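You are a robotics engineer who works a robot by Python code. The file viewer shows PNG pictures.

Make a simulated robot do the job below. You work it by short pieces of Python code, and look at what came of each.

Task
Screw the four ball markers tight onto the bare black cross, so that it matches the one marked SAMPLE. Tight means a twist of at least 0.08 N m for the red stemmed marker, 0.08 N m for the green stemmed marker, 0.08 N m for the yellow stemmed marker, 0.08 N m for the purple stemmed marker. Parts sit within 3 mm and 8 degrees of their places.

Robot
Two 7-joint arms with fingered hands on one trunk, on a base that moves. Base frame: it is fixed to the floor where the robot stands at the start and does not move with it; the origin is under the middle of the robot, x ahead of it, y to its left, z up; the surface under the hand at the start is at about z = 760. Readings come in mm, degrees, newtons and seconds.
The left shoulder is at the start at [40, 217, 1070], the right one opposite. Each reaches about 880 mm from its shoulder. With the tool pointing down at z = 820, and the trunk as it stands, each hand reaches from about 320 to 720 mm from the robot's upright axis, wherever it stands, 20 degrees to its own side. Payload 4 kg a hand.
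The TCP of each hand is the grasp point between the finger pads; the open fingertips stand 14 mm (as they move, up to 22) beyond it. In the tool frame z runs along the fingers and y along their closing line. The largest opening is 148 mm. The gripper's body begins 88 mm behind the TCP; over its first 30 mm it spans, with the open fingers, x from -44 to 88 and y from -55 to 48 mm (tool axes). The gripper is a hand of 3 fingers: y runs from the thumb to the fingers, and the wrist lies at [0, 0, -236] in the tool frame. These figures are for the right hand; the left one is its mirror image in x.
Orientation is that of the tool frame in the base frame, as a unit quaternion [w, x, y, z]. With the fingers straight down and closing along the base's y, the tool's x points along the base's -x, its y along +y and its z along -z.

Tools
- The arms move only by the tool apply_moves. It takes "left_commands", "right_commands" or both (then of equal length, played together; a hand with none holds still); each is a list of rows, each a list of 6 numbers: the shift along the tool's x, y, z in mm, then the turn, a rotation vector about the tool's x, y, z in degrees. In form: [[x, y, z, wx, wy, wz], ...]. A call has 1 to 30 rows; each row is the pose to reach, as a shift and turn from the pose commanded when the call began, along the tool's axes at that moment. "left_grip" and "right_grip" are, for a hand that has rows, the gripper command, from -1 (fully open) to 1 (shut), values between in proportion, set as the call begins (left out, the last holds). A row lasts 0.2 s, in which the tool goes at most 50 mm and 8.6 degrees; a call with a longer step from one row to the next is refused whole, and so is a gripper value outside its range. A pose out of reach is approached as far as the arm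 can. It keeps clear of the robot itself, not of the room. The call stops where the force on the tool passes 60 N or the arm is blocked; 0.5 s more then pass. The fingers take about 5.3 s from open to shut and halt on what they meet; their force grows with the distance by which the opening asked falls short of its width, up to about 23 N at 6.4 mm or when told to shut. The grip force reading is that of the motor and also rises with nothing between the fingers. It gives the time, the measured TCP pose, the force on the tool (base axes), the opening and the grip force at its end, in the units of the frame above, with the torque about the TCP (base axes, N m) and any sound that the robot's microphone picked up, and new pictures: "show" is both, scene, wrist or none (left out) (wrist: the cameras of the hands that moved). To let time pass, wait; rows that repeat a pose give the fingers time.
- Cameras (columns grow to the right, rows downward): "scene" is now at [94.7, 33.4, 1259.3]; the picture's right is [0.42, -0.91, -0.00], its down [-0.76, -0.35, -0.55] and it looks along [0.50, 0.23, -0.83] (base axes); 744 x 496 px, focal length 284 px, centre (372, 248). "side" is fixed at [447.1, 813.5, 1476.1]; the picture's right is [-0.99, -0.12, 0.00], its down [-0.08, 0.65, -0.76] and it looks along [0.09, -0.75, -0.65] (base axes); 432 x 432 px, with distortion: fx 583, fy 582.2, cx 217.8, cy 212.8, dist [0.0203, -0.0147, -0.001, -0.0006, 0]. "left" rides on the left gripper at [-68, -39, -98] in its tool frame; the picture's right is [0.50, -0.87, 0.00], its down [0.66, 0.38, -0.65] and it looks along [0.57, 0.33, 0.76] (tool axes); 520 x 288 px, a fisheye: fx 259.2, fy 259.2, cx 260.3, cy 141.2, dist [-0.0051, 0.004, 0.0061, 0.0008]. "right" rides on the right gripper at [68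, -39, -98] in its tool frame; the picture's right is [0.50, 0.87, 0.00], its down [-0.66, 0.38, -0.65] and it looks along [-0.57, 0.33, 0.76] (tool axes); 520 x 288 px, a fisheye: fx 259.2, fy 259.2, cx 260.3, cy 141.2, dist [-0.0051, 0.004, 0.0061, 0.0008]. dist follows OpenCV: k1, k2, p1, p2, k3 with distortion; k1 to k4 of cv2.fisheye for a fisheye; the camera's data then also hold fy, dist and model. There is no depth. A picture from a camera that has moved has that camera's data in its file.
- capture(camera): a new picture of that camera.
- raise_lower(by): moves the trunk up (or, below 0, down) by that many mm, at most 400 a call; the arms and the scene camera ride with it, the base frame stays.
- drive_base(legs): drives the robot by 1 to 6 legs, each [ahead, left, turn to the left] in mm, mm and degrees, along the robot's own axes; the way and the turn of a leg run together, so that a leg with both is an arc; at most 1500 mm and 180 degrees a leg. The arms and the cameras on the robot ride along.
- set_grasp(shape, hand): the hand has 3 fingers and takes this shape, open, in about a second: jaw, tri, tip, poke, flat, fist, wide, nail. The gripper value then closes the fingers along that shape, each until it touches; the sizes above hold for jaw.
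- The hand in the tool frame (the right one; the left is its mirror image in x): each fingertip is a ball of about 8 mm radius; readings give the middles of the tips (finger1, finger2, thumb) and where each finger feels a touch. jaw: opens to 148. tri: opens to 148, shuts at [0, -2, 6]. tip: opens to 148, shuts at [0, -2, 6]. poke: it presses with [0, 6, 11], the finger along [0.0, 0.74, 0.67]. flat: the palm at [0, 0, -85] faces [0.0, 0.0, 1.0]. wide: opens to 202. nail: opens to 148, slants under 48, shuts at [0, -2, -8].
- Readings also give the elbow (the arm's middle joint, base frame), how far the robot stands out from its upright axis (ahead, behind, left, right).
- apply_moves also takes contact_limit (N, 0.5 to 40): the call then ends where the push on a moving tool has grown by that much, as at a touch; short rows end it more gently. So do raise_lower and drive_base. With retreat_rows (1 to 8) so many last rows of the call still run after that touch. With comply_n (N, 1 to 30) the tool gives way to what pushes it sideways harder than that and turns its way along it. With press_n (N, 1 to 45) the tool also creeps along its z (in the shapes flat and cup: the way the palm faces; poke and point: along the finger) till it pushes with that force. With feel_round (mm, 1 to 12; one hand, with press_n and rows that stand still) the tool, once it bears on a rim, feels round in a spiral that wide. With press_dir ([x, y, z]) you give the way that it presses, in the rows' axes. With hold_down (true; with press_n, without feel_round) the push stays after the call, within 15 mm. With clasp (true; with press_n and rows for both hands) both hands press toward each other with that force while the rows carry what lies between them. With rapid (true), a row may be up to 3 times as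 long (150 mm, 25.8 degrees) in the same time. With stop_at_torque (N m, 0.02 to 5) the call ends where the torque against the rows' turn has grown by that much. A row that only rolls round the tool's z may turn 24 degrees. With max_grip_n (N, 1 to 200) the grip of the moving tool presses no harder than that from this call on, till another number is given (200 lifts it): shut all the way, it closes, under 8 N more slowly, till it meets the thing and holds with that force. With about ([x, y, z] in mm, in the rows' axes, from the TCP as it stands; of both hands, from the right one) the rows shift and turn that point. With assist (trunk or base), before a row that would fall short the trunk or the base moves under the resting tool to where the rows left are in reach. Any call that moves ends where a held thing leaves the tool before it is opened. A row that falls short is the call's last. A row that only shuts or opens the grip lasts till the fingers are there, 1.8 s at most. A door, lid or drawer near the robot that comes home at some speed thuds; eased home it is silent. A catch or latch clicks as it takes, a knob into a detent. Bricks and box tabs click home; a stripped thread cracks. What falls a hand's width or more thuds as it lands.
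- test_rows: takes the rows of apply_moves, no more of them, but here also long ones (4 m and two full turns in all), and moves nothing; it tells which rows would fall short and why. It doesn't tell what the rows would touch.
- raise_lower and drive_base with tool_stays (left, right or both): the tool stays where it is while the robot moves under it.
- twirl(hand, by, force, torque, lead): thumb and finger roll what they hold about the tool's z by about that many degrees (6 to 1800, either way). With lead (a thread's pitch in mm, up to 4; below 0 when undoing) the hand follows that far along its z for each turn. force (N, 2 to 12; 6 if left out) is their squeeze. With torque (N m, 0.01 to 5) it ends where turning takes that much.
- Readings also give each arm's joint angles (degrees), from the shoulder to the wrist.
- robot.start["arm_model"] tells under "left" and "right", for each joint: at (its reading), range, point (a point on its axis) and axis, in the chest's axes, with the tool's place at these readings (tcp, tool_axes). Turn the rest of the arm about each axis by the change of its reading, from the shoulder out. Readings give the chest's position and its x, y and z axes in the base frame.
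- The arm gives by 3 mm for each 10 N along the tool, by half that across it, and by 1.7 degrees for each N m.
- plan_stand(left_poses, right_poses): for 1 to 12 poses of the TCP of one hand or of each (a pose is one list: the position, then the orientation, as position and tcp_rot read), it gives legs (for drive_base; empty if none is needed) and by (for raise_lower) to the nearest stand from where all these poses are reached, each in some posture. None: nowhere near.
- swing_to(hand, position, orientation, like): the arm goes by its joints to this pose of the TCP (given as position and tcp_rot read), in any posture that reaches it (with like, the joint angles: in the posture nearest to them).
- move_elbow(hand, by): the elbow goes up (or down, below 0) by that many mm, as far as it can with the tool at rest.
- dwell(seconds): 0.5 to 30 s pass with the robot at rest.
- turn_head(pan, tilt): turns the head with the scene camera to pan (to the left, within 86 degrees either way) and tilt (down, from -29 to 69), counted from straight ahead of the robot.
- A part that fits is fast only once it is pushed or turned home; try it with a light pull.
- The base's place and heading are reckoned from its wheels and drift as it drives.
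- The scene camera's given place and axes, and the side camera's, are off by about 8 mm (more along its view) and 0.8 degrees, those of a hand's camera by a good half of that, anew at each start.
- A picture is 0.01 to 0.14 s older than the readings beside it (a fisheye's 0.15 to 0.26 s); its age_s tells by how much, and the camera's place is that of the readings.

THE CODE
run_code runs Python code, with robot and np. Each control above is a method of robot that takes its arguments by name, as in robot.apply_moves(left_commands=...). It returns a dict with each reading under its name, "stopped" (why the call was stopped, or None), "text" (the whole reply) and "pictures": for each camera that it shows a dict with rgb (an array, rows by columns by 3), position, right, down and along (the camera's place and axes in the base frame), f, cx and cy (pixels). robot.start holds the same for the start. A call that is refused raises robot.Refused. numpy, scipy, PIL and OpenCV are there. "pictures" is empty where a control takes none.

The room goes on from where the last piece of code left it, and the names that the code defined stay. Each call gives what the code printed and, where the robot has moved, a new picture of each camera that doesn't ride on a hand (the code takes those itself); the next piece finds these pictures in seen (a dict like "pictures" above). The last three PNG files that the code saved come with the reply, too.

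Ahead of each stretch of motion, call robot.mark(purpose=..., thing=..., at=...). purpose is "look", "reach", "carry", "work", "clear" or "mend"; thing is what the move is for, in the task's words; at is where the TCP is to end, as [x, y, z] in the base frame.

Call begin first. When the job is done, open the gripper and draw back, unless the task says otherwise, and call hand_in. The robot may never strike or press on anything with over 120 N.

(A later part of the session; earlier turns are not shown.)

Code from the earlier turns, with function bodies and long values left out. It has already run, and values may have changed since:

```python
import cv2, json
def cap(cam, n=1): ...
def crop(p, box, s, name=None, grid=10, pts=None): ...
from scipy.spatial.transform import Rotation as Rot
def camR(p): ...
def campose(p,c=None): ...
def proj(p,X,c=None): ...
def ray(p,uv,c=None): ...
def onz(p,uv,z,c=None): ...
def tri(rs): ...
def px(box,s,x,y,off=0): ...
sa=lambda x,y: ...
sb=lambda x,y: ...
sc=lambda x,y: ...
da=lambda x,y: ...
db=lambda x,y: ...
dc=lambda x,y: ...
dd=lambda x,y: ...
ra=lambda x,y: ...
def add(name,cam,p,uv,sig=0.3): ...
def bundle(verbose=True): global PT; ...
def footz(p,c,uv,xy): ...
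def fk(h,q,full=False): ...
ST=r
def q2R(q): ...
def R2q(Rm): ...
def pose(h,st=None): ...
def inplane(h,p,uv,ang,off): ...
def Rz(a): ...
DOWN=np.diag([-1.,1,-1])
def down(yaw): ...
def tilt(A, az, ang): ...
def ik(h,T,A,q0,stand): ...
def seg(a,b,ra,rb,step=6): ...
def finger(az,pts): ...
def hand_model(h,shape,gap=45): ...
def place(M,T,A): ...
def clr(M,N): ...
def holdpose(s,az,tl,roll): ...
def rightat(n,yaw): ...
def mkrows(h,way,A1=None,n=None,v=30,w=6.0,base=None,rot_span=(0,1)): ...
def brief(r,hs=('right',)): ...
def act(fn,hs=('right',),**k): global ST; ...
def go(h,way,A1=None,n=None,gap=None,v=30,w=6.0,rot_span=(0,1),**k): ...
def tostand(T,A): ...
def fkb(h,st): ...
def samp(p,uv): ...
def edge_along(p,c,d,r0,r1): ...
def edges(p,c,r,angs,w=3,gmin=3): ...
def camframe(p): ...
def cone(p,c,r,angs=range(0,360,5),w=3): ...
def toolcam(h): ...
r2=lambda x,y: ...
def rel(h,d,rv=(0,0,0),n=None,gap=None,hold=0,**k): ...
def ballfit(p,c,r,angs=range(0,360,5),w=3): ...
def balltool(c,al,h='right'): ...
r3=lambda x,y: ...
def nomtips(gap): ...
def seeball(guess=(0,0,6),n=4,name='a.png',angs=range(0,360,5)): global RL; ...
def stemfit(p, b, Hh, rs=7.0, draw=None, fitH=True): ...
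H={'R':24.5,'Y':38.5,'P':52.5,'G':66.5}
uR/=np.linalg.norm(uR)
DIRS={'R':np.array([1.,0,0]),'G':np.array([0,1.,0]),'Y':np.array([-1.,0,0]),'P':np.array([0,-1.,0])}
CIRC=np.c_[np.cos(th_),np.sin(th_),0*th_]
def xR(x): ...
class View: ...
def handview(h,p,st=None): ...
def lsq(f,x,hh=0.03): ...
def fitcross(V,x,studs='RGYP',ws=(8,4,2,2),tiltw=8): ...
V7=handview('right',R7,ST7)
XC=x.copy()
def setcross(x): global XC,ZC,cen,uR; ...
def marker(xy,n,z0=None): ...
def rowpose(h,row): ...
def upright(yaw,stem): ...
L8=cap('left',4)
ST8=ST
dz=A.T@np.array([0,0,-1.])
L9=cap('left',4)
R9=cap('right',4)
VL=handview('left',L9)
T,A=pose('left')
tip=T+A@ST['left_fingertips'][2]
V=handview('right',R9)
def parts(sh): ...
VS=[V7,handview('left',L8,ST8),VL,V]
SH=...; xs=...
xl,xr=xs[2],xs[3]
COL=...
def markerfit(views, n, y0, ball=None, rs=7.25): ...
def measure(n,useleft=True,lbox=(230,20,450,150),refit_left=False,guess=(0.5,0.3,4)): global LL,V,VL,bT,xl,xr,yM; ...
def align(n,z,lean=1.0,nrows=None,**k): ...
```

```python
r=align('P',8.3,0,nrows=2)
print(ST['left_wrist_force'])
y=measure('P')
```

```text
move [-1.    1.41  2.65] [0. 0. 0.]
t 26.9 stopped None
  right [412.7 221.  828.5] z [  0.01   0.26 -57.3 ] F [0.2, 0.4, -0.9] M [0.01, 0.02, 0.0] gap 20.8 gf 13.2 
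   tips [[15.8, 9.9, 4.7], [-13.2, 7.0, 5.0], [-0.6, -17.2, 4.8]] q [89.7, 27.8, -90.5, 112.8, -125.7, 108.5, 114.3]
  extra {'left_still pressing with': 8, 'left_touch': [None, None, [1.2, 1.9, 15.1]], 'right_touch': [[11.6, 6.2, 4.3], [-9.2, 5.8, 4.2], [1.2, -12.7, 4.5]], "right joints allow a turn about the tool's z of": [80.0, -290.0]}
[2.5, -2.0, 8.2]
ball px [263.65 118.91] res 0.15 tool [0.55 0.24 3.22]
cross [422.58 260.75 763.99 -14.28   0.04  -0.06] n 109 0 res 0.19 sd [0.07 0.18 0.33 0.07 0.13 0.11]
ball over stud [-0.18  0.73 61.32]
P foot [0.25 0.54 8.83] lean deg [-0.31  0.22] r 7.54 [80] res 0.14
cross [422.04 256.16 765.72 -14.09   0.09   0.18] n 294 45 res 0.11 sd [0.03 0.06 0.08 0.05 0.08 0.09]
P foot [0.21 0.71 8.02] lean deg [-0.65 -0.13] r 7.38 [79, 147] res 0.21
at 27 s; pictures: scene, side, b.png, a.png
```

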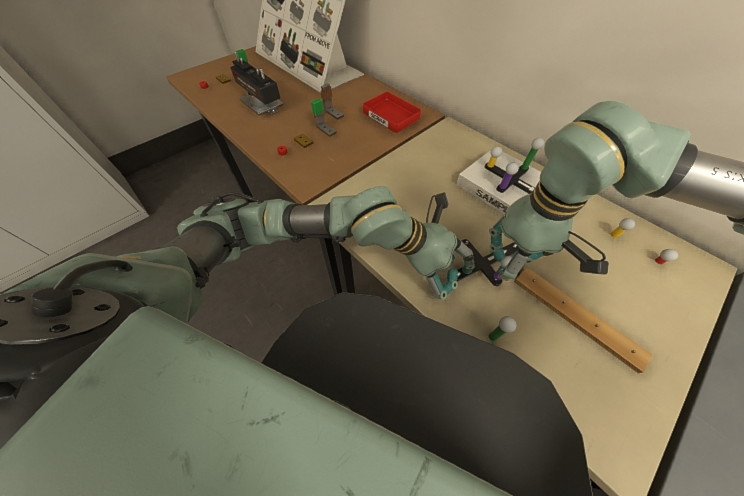

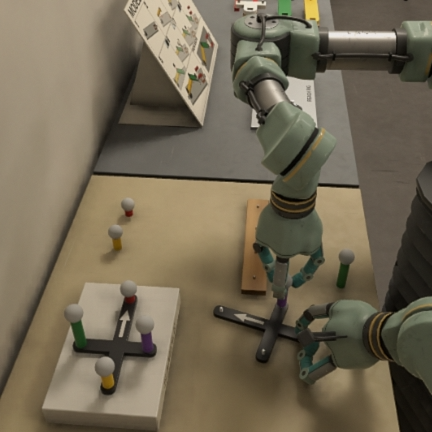

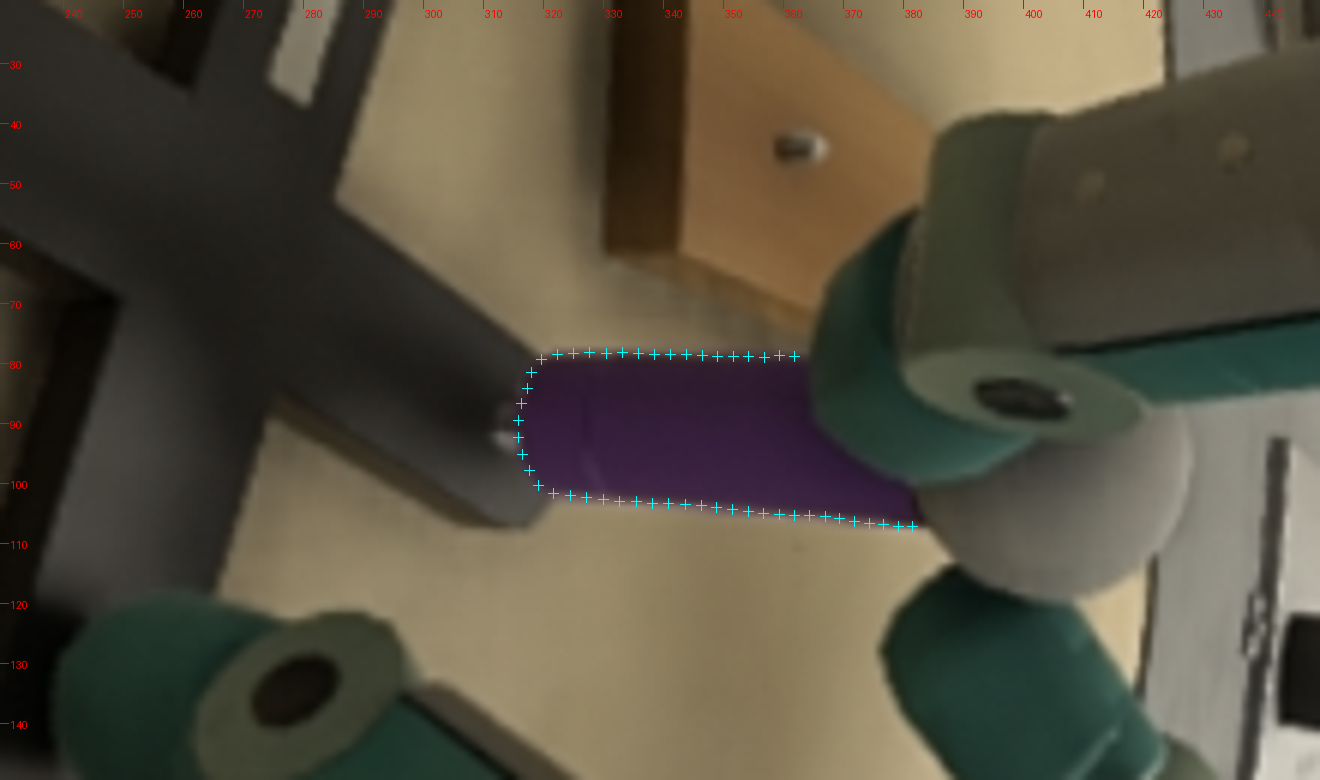

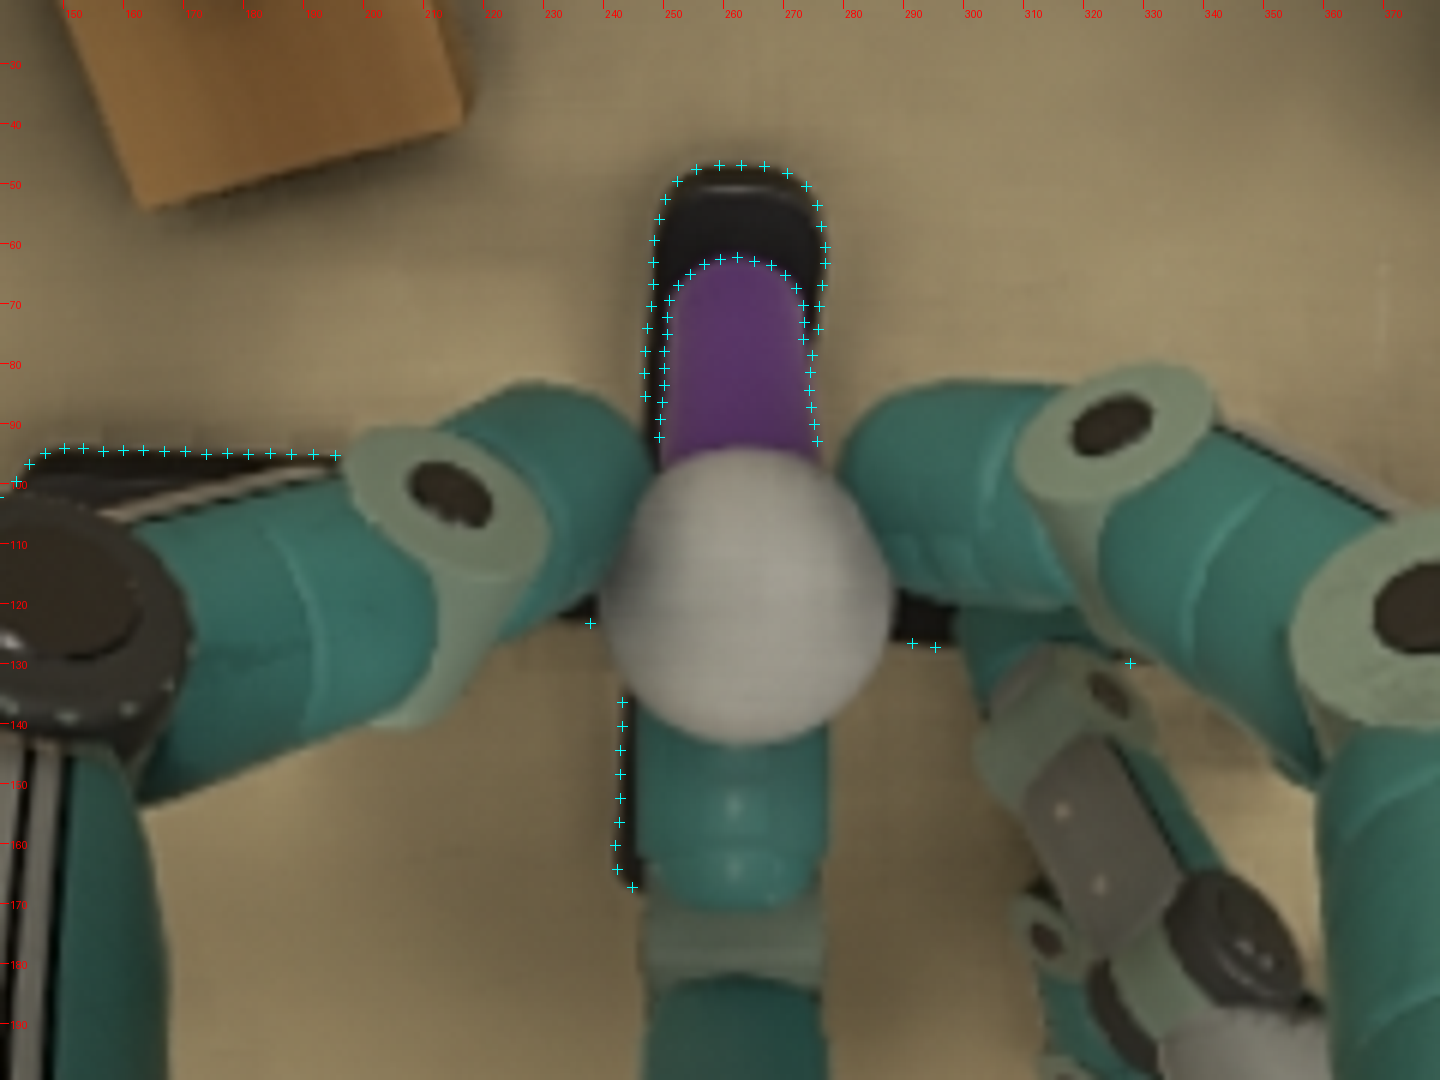

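```python
def seat(n,F=3,rows=7,gain=0.7,**k):
    T,A=pose('right'); d=A.T@xR(xr)@np.r_[-gain*yM[:2],0]
    return act(robot.apply_moves,right_commands=[[round(d[0],2),round(d[1],2),0,0,0,0]]*rows,press_n=F,**k)
robot.mark(purpose='work',thing='purple stemmed marker',at=[413,219,820])
r=seat('P')
print(ST['left_wrist_force'],ST['left_fingertips'])
y=measure('P')
```

```text
t 28.9 stopped None
  right [411.8 220.5 823.7] z [  0.01   0.26 -57.3 ] F [-0.9, 0.9, 4.9] M [-0.01, 0.02, 0.03] gap 20.3 gf 14.1 
   tips [[15.8, 9.9, 4.7], [-13.2, 7.0, 5.0], [-0.6, -17.2, 4.8]] q [89.2, 27.8, -90.7, 112.9, -126.1, 108.1, 114.6]
  extra {'left_mean force': [1.2, -0.8, 8.63], 'left_still pressing with': 8, 'left_touch': [None, None, [0.2, 2.3, 13.5]], 'right_mean force': [-0.09, 0.43, 1.53], 'right_touch': [[12.7, 7.8, 4.0], [-8.9, 4.4, 3.2], [1.4, -11.6, 3.9]], "right joints allow a turn about the tool's z of": [80.0, -290.0]}
[0.0, -0.1, 8.3] [[-15.9, 9.0, -32.3], [16.9, 8.4, -32.7], [1.2, 1.0, 6.0]]
ball px [264.16 119.6 ] res 0.19 tool [0.63 0.48 2.7 ]
cross [421.25 261.28 763.77 -13.94   0.    -0.06] n 98 4 res 0.12 sd [0.07 0.17 0.29 0.07 0.12 0.11]
ball over stud [-0.   -0.17 57.23]
P foot [ 0.08 -0.22  4.75] lean deg [0.1  0.08] r 7.57 [81] res 0.15
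cross [420.64 258.84 766.05 -13.65   0.22   0.15] n 299 48 res 0.12 sd [0.03 0.06 0.08 0.05 0.08 0.09]
P foot [ 0.08 -0.04  3.87] lean deg [-0.28 -0.27] r 7.39 [79, 140] res 0.19
at 29 s; pictures: scene, side, b.png, a.png
```

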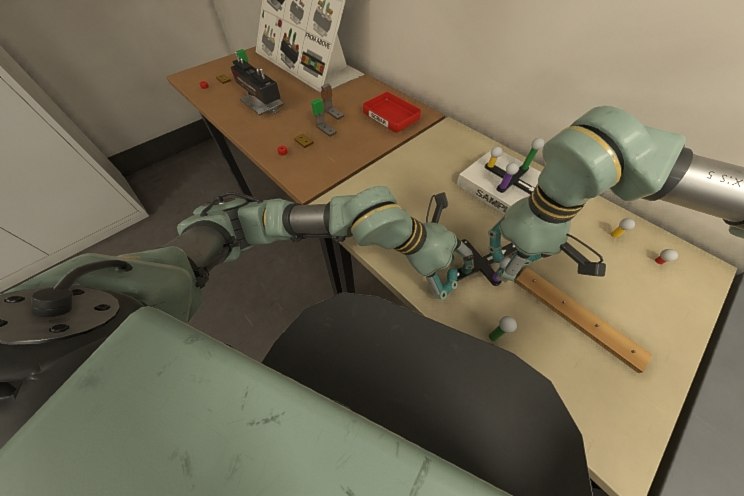

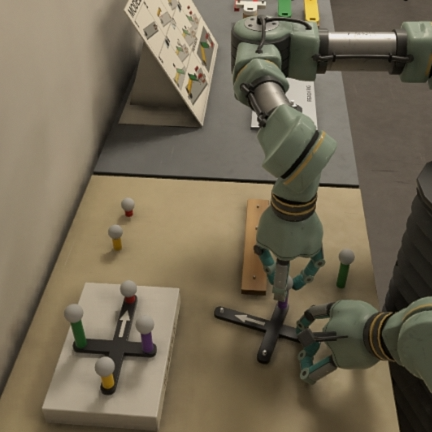

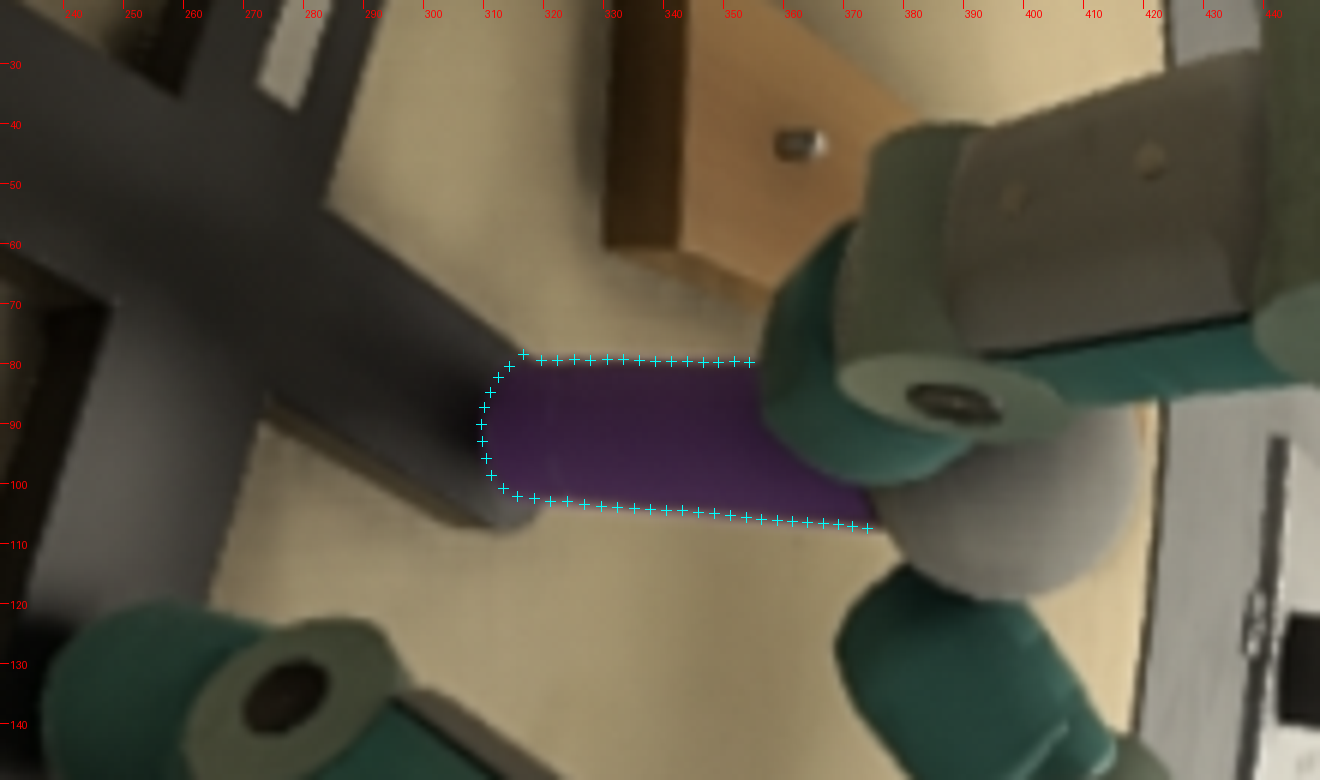

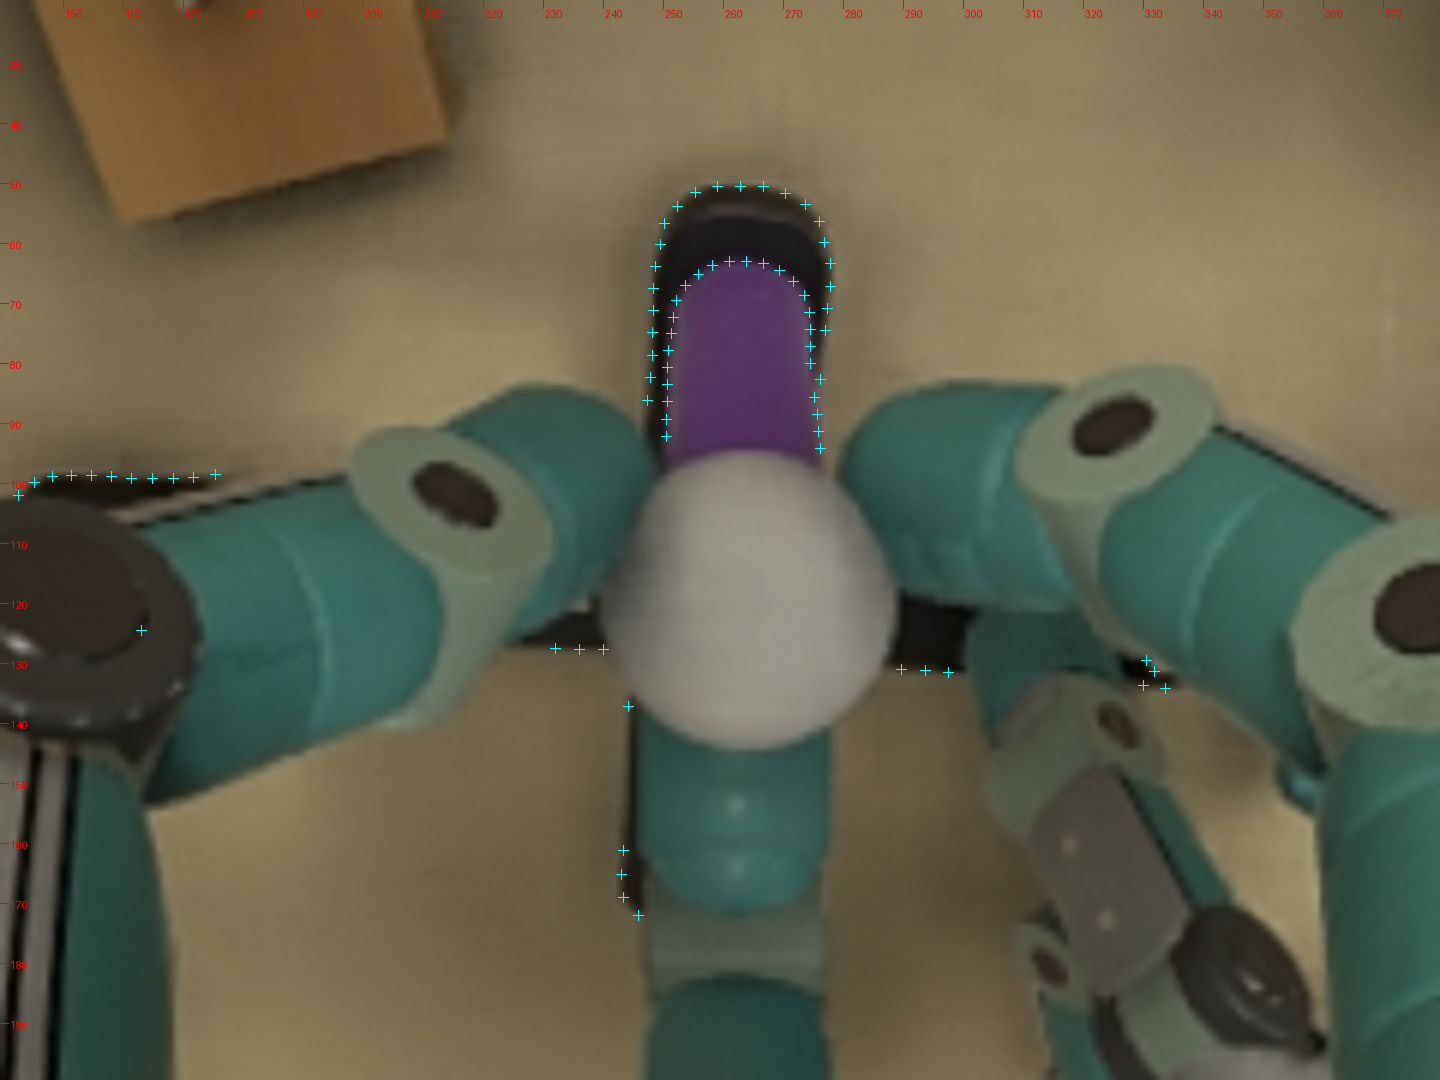

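```python
r=act(robot.twirl,hand='right',by=360,lead=0.7,torque=0.12)
print(r['text'][:600])
print(ST['left_wrist_force'],ST['left_fingertips'])
y=measure('P')
```

```text
t 51.5 stopped None
  right [412.  217.2 822.2] z [  0.46  -0.17 -57.3 ] F [0.4, 0.6, -1.4] M [0.02, 0.0, -0.05] gap 28.1 gf 0.1 
   tips [[19.6, 12.2, 5.9], [-18.8, 11.9, 5.9], [0.0, -22.8, 5.7]] q [88.5, 27.9, -90.1, 113.4, -127.5, 109.7, 114.2]
  extra {'left_mean force': [-0.12, 0.14, 8.4], 'left_still pressing with': 8, 'left_touch': [None, None, [1.1, 1.0, 14.7]], 'right_mean force': [-0.18, 0.26, -1.44], 'fingers rolled': 360.0, 'strokes': 3}
time_s: 51.5
left_position: [376.6, 270.9, 779.0]
left_tcp_rot: [0.173, -0.377, 0.83, -0.373]
left_wrist_force: [-0.4, -0.7, 8.6]
left_mean force: [-0.12, 0.14, 8.4]
left_still pressing with: 8
left_ft_torque: [-0.09, -0.09, 0.01]
left_finger_gap: 0.0
left_grip_force: 0.1
left_shape: poke
left_fingertips: [[-15.9, 9.0, -32.3], [16.9, 8.4, -32.7], [0.2, -0.2, 5.9]]
left_touch: [-, -, [1.1, 1.0, 14.7]]
left_joint angles: [45.9, 33.4, -63.9, 128.1, -154.1, 73.9, -4.5]
left_elbow: [73.8, 594.2, 856.0]
right_position: [412.0, 217.2, 822.2]
right_tcp_rot: [0.003, -0.424, 0.905, -0.003]
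right_wrist_f
[-0.4, -0.7, 8.6] [[-15.9, 9.0, -32.3], [16.9, 8.4, -32.7], [0.2, -0.2, 5.9]]
ball px [264.35 123.01] res 0.10 tool [-0.84  1.47  2.19]
cross [422.45 259.71 763.42 -14.9   -0.    -0.05] n 142 29 res 0.13 sd [0.05 0.14 0.21 0.06 0.12 0.1 ]
ball over stud [-0.08 -0.36 56.59]
P foot [ 0.1  -0.39  4.1 ] lean deg [0.15 0.07] r 7.52 [85] res 0.18
cross [421.21 256.48 766.71 -14.42   0.2    0.01] n 277 35 res 0.11 sd [0.03 0.06 0.08 0.05 0.09 0.09]
P foot [ 0.1  -0.08  3.13] lean deg [-0.19 -0.39] r 7.41 [81, 132] res 0.20
at 52 s; pictures: scene, side, b.png, a.png
```

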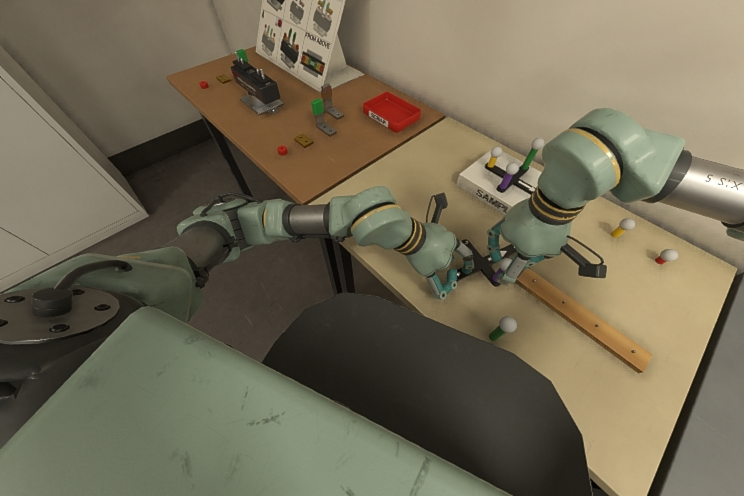

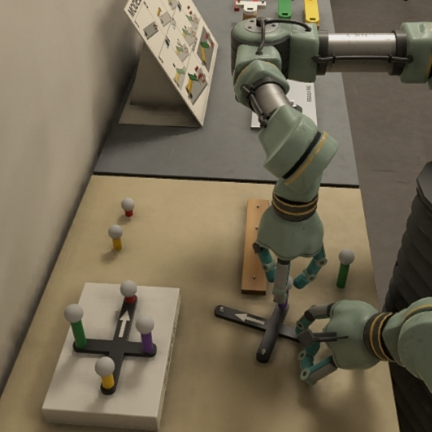

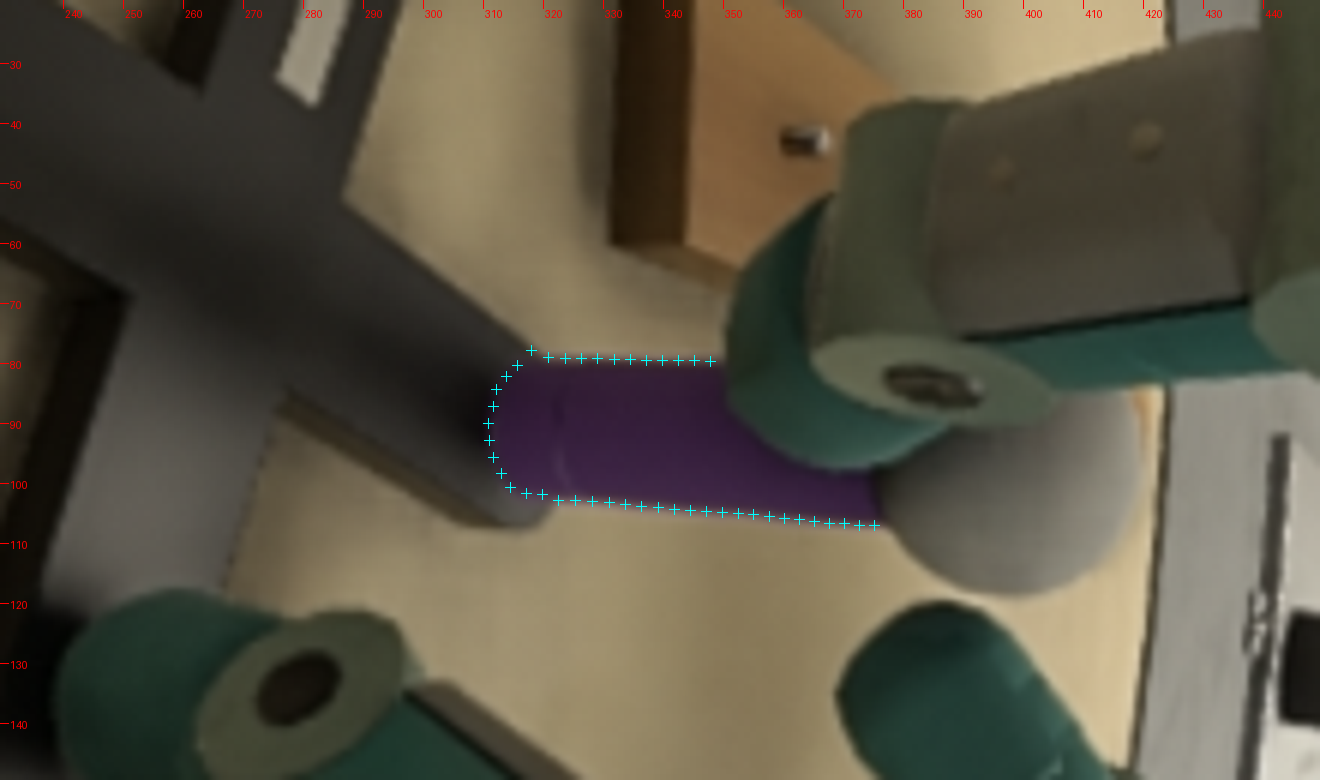

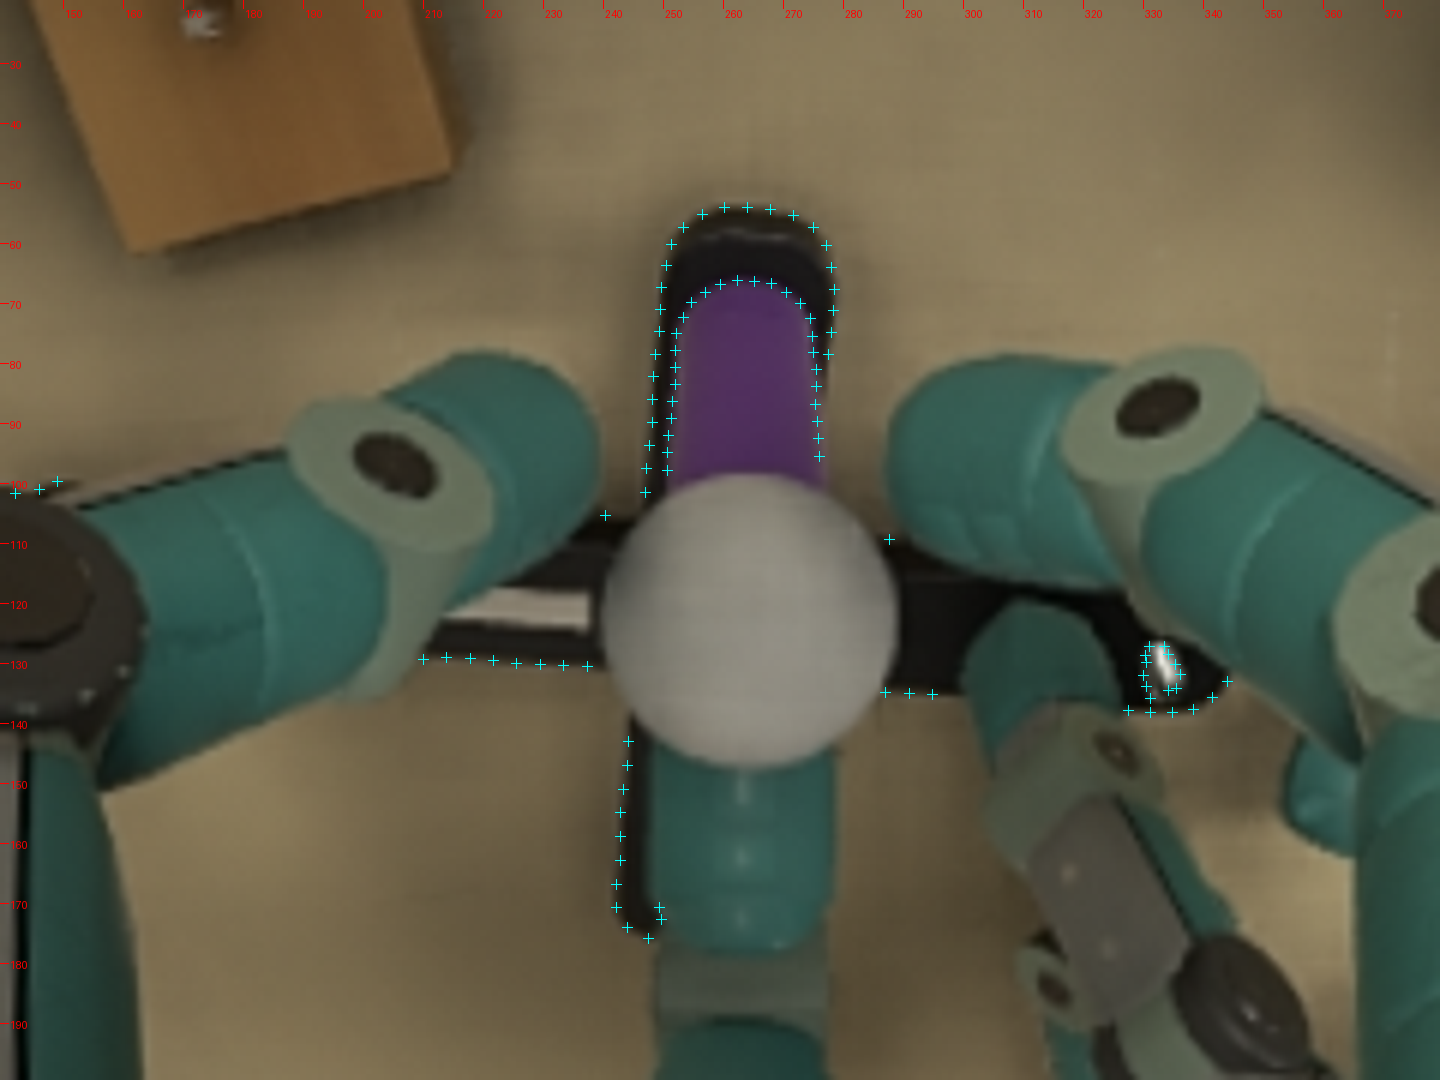

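```python
print(r['text'][600:])
r=rel('right',bT-[0.3,0.2,5.3],n=1)
r=act(robot.twirl,hand='right',by=1800,lead=0.7,torque=0.12)
print(r['text'][-500:])
print(ST['left_wrist_force'],ST['left_fingertips'])
y=measure('P')
```

```text
orce: [0.4, 0.6, -1.4]
right_mean force: [-0.18, 0.26, -1.44]
right_ft_torque: [0.02, 0.0, -0.05]
right_finger_gap: 28.1
right_grip_force: 0.1
right_shape: tip
right_fingertips: [[19.6, 12.2, 5.9], [-18.8, 11.9, 5.9], [0.0, -22.8, 5.7]]
right_joint angles: [88.5, 27.9, -90.1, 113.4, -127.5, 109.7, 114.2]
right_elbow: [475.1, -54.9, 1061.9]
trunk travel left (down, up): [-241.0, 265.0]
robot x, y, heading: [-16.7, 122.4, 24.5]
stands out: [493.0, 276.0, 469.0, 419.0]
chest position: [-16.0, 118.9, 1069.2]
chest axes: [[0.9106, 0.4132, -0.0035], [-0.4132, 0.9106, -0.0002], [0.0031, 0.0017, 1.0]]
head pan, tilt: [24.7, 56.2]
fingers rolled: 360.0
strokes: 3
t 52.3 stopped None
  right [410.9 217.8 826.7] z [  0.46  -0.17 -57.3 ] F [-0.4, -0.1, 0.4] M [0.01, -0.02, 0.03] gap 28.1 gf 0.0 
   tips [[19.6, 12.2, 5.9], [-18.8, 11.9, 5.9], [0.0, -22.8, 5.7]] q [88.8, 27.6, -90.0, 113.3, -127.3, 109.9, 114.3]
  extra {'left_still pressing with': 8, 'left_touch': [None, None, [0.8, 1.0, 15.0]], "right joints allow a turn about the tool's z of": [80.0, -300.0]}
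t 126.7 stopped the twist at the wrist rose to the torque asked for
  right [409.7 216.7 813. ] z [  0.04  -0.69 -57.3 ] F [-0.1, -0.9, 0.3] M [-0.02, 0.02, 0.01] gap 28.2 gf 0.0 
   tips [[19.5, 10.8, 5.9], [-19.0, 11.1, 6.1], [0.0, -21.5, 5.9]] q [81.7, 27.4, -82.9, 113.1, -136.0, 119.2, 151.9]
  extra {'left_mean force': [0.14, -0.8, 7.86], 'left_still pressing with': 8, 'left_touch': [None, None, [-0.2, 0.7, 15.1]], 'right_mean force': [-0.14, -0.36, -0.84], 'fingers rolled': 1113.0, 'strokes': 9}
-21.5, 5.9]]
right_joint angles: [81.7, 27.4, -82.9, 113.1, -136.0, 119.2, 151.9]
right_elbow: [469.8, -52.3, 1025.8]
trunk travel left (down, up): [-241.0, 265.0]
robot x, y, heading: [-16.7, 122.4, 24.5]
stands out: [495.0, 276.0, 469.0, 421.0]
chest position: [-15.9, 118.8, 1069.2]
chest axes: [[0.9106, 0.4132, -0.0036], [-0.4132, 0.9106, -0.0001], [0.0032, 0.0016, 1.0]]
head pan, tilt: [24.7, 56.2]
fingers rolled: 1113.0
strokes: 9
stopped: the twist at the wrist rose to the torque asked for
[0.6, -1.4, 7.2] [[-15.9, 9.0, -32.3], [16.9, 8.4, -32.7], [0.2, -0.2, 5.9]]
ball px [263.08 116.41] res 0.70 tool [ 7.85 -4.53 -6.76]
cross [422.83 256.9  763.24 -18.36   0.04   0.29] n 275 71 res 0.20 sd [0.06 0.06 0.11 0.05 0.1  0.07]
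ball over stud [-5.27 -7.7  56.51]
P foot [-0.89 -1.26  4.6 ] lean deg [-4.85 -7.01] r 7.43 [51] res 0.07
cross [421.01 253.59 766.49 -18.     0.22   0.06] n 286 31 res 0.11 sd [0.03 0.06 0.08 0.05 0.09 0.09]
P foot [ 0.03 -0.17  4.67] lean deg [-5.7  -8.15] r 8.37 [50, 50] res 0.54
at 127 s; pictures: scene, side, b.png, a.png
```

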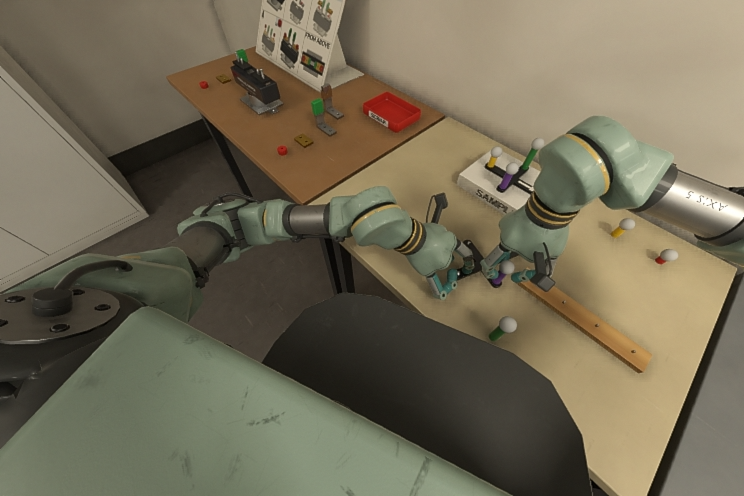

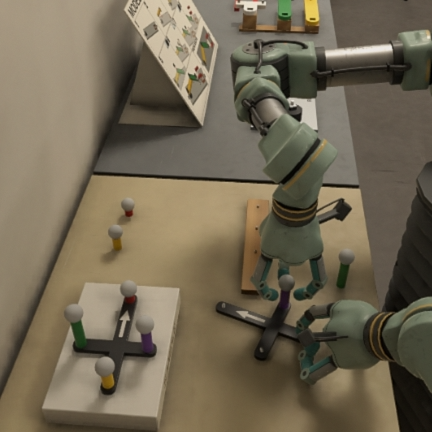

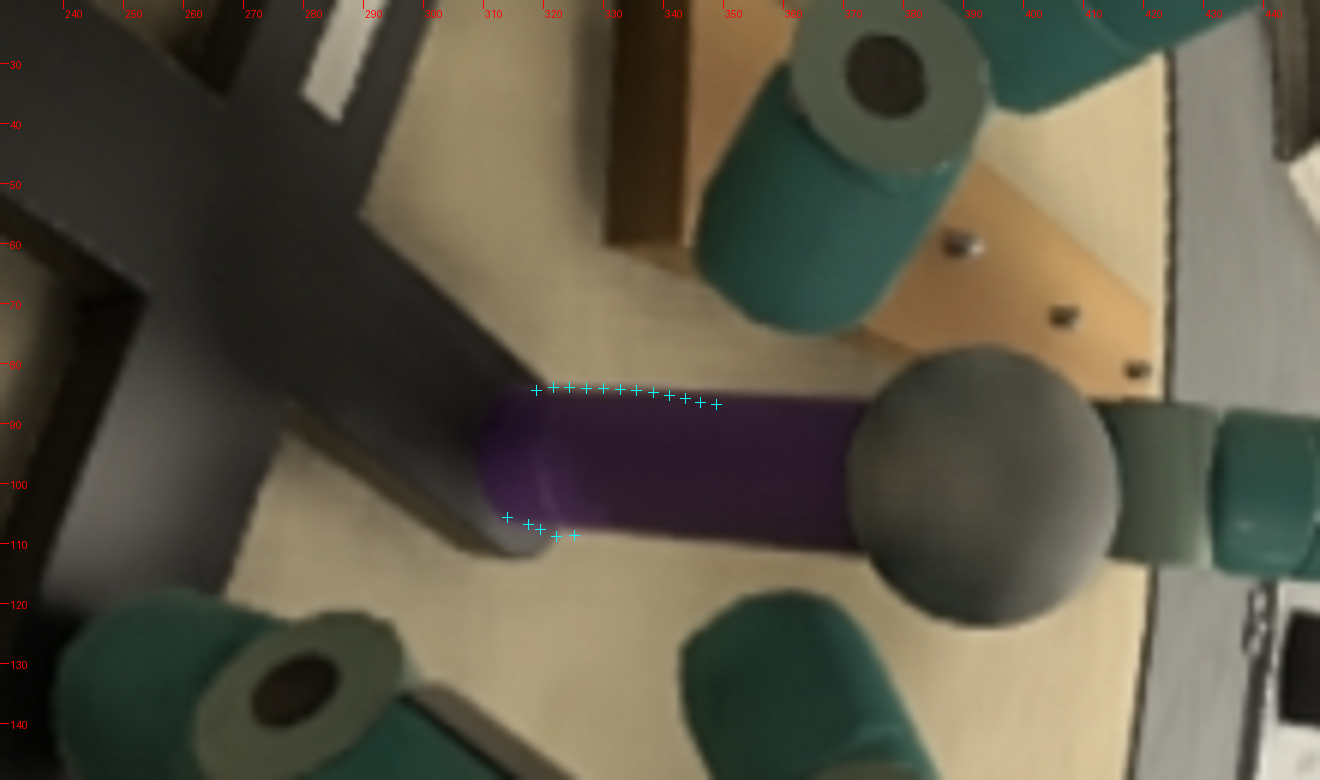

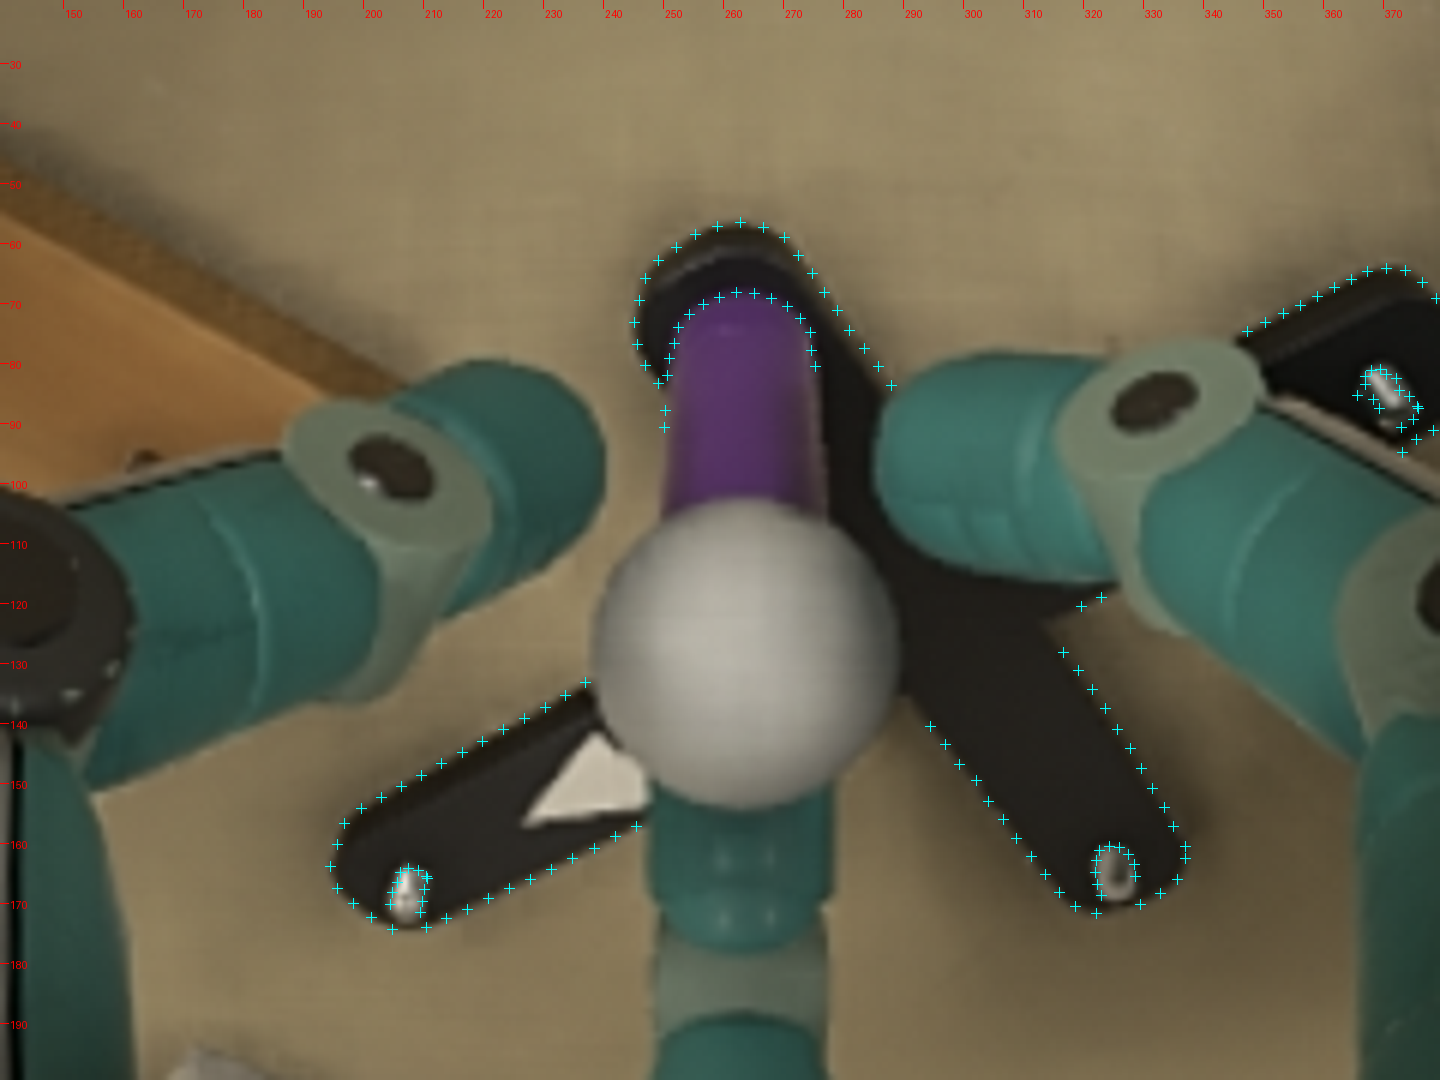

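```python
y=measure('P',guess=(0,0,-2))
T,A=pose('right'); print(Rot.from_matrix(A@DOWN.T).as_euler('zyx',degrees=True))
T,A=pose('left'); tip=T+A@ST['left_fingertips'][2]; print('tip in cross frame',xR(xl).T@(tip-xl[:3]))
Dn=cap('side',4); crop(Dn,(200,230,380,390),6,'c.png')
```

```text
ball px [263.67 128.39] res 0.15 tool [ 0.24  0.35 -4.09]
cross [422.83 256.89 763.24 -18.36   0.03   0.29] n 274 70 res 0.20 sd [0.06 0.06 0.12 0.05 0.1  0.07]
ball over stud [-0.46 -0.06 53.81]
P foot [-0.24 -0.28  1.32] lean deg [-0.29  0.28] r 7.48 [67] res 0.10
cross [421.   253.6  766.5  -18.01   0.23   0.07] n 285 31 res 0.11 sd [0.03 0.06 0.08 0.05 0.09 0.09]
P foot [ 0.16 -0.05  0.99] lean deg [-0.86 -0.04] r 7.45 [66, 116] res 0.18
[ 7.   -0.04 -0.69]
tip in cross frame [-43.25   0.46   8.74]
at 127 s; pictures: b.png, a.png, c.png
```

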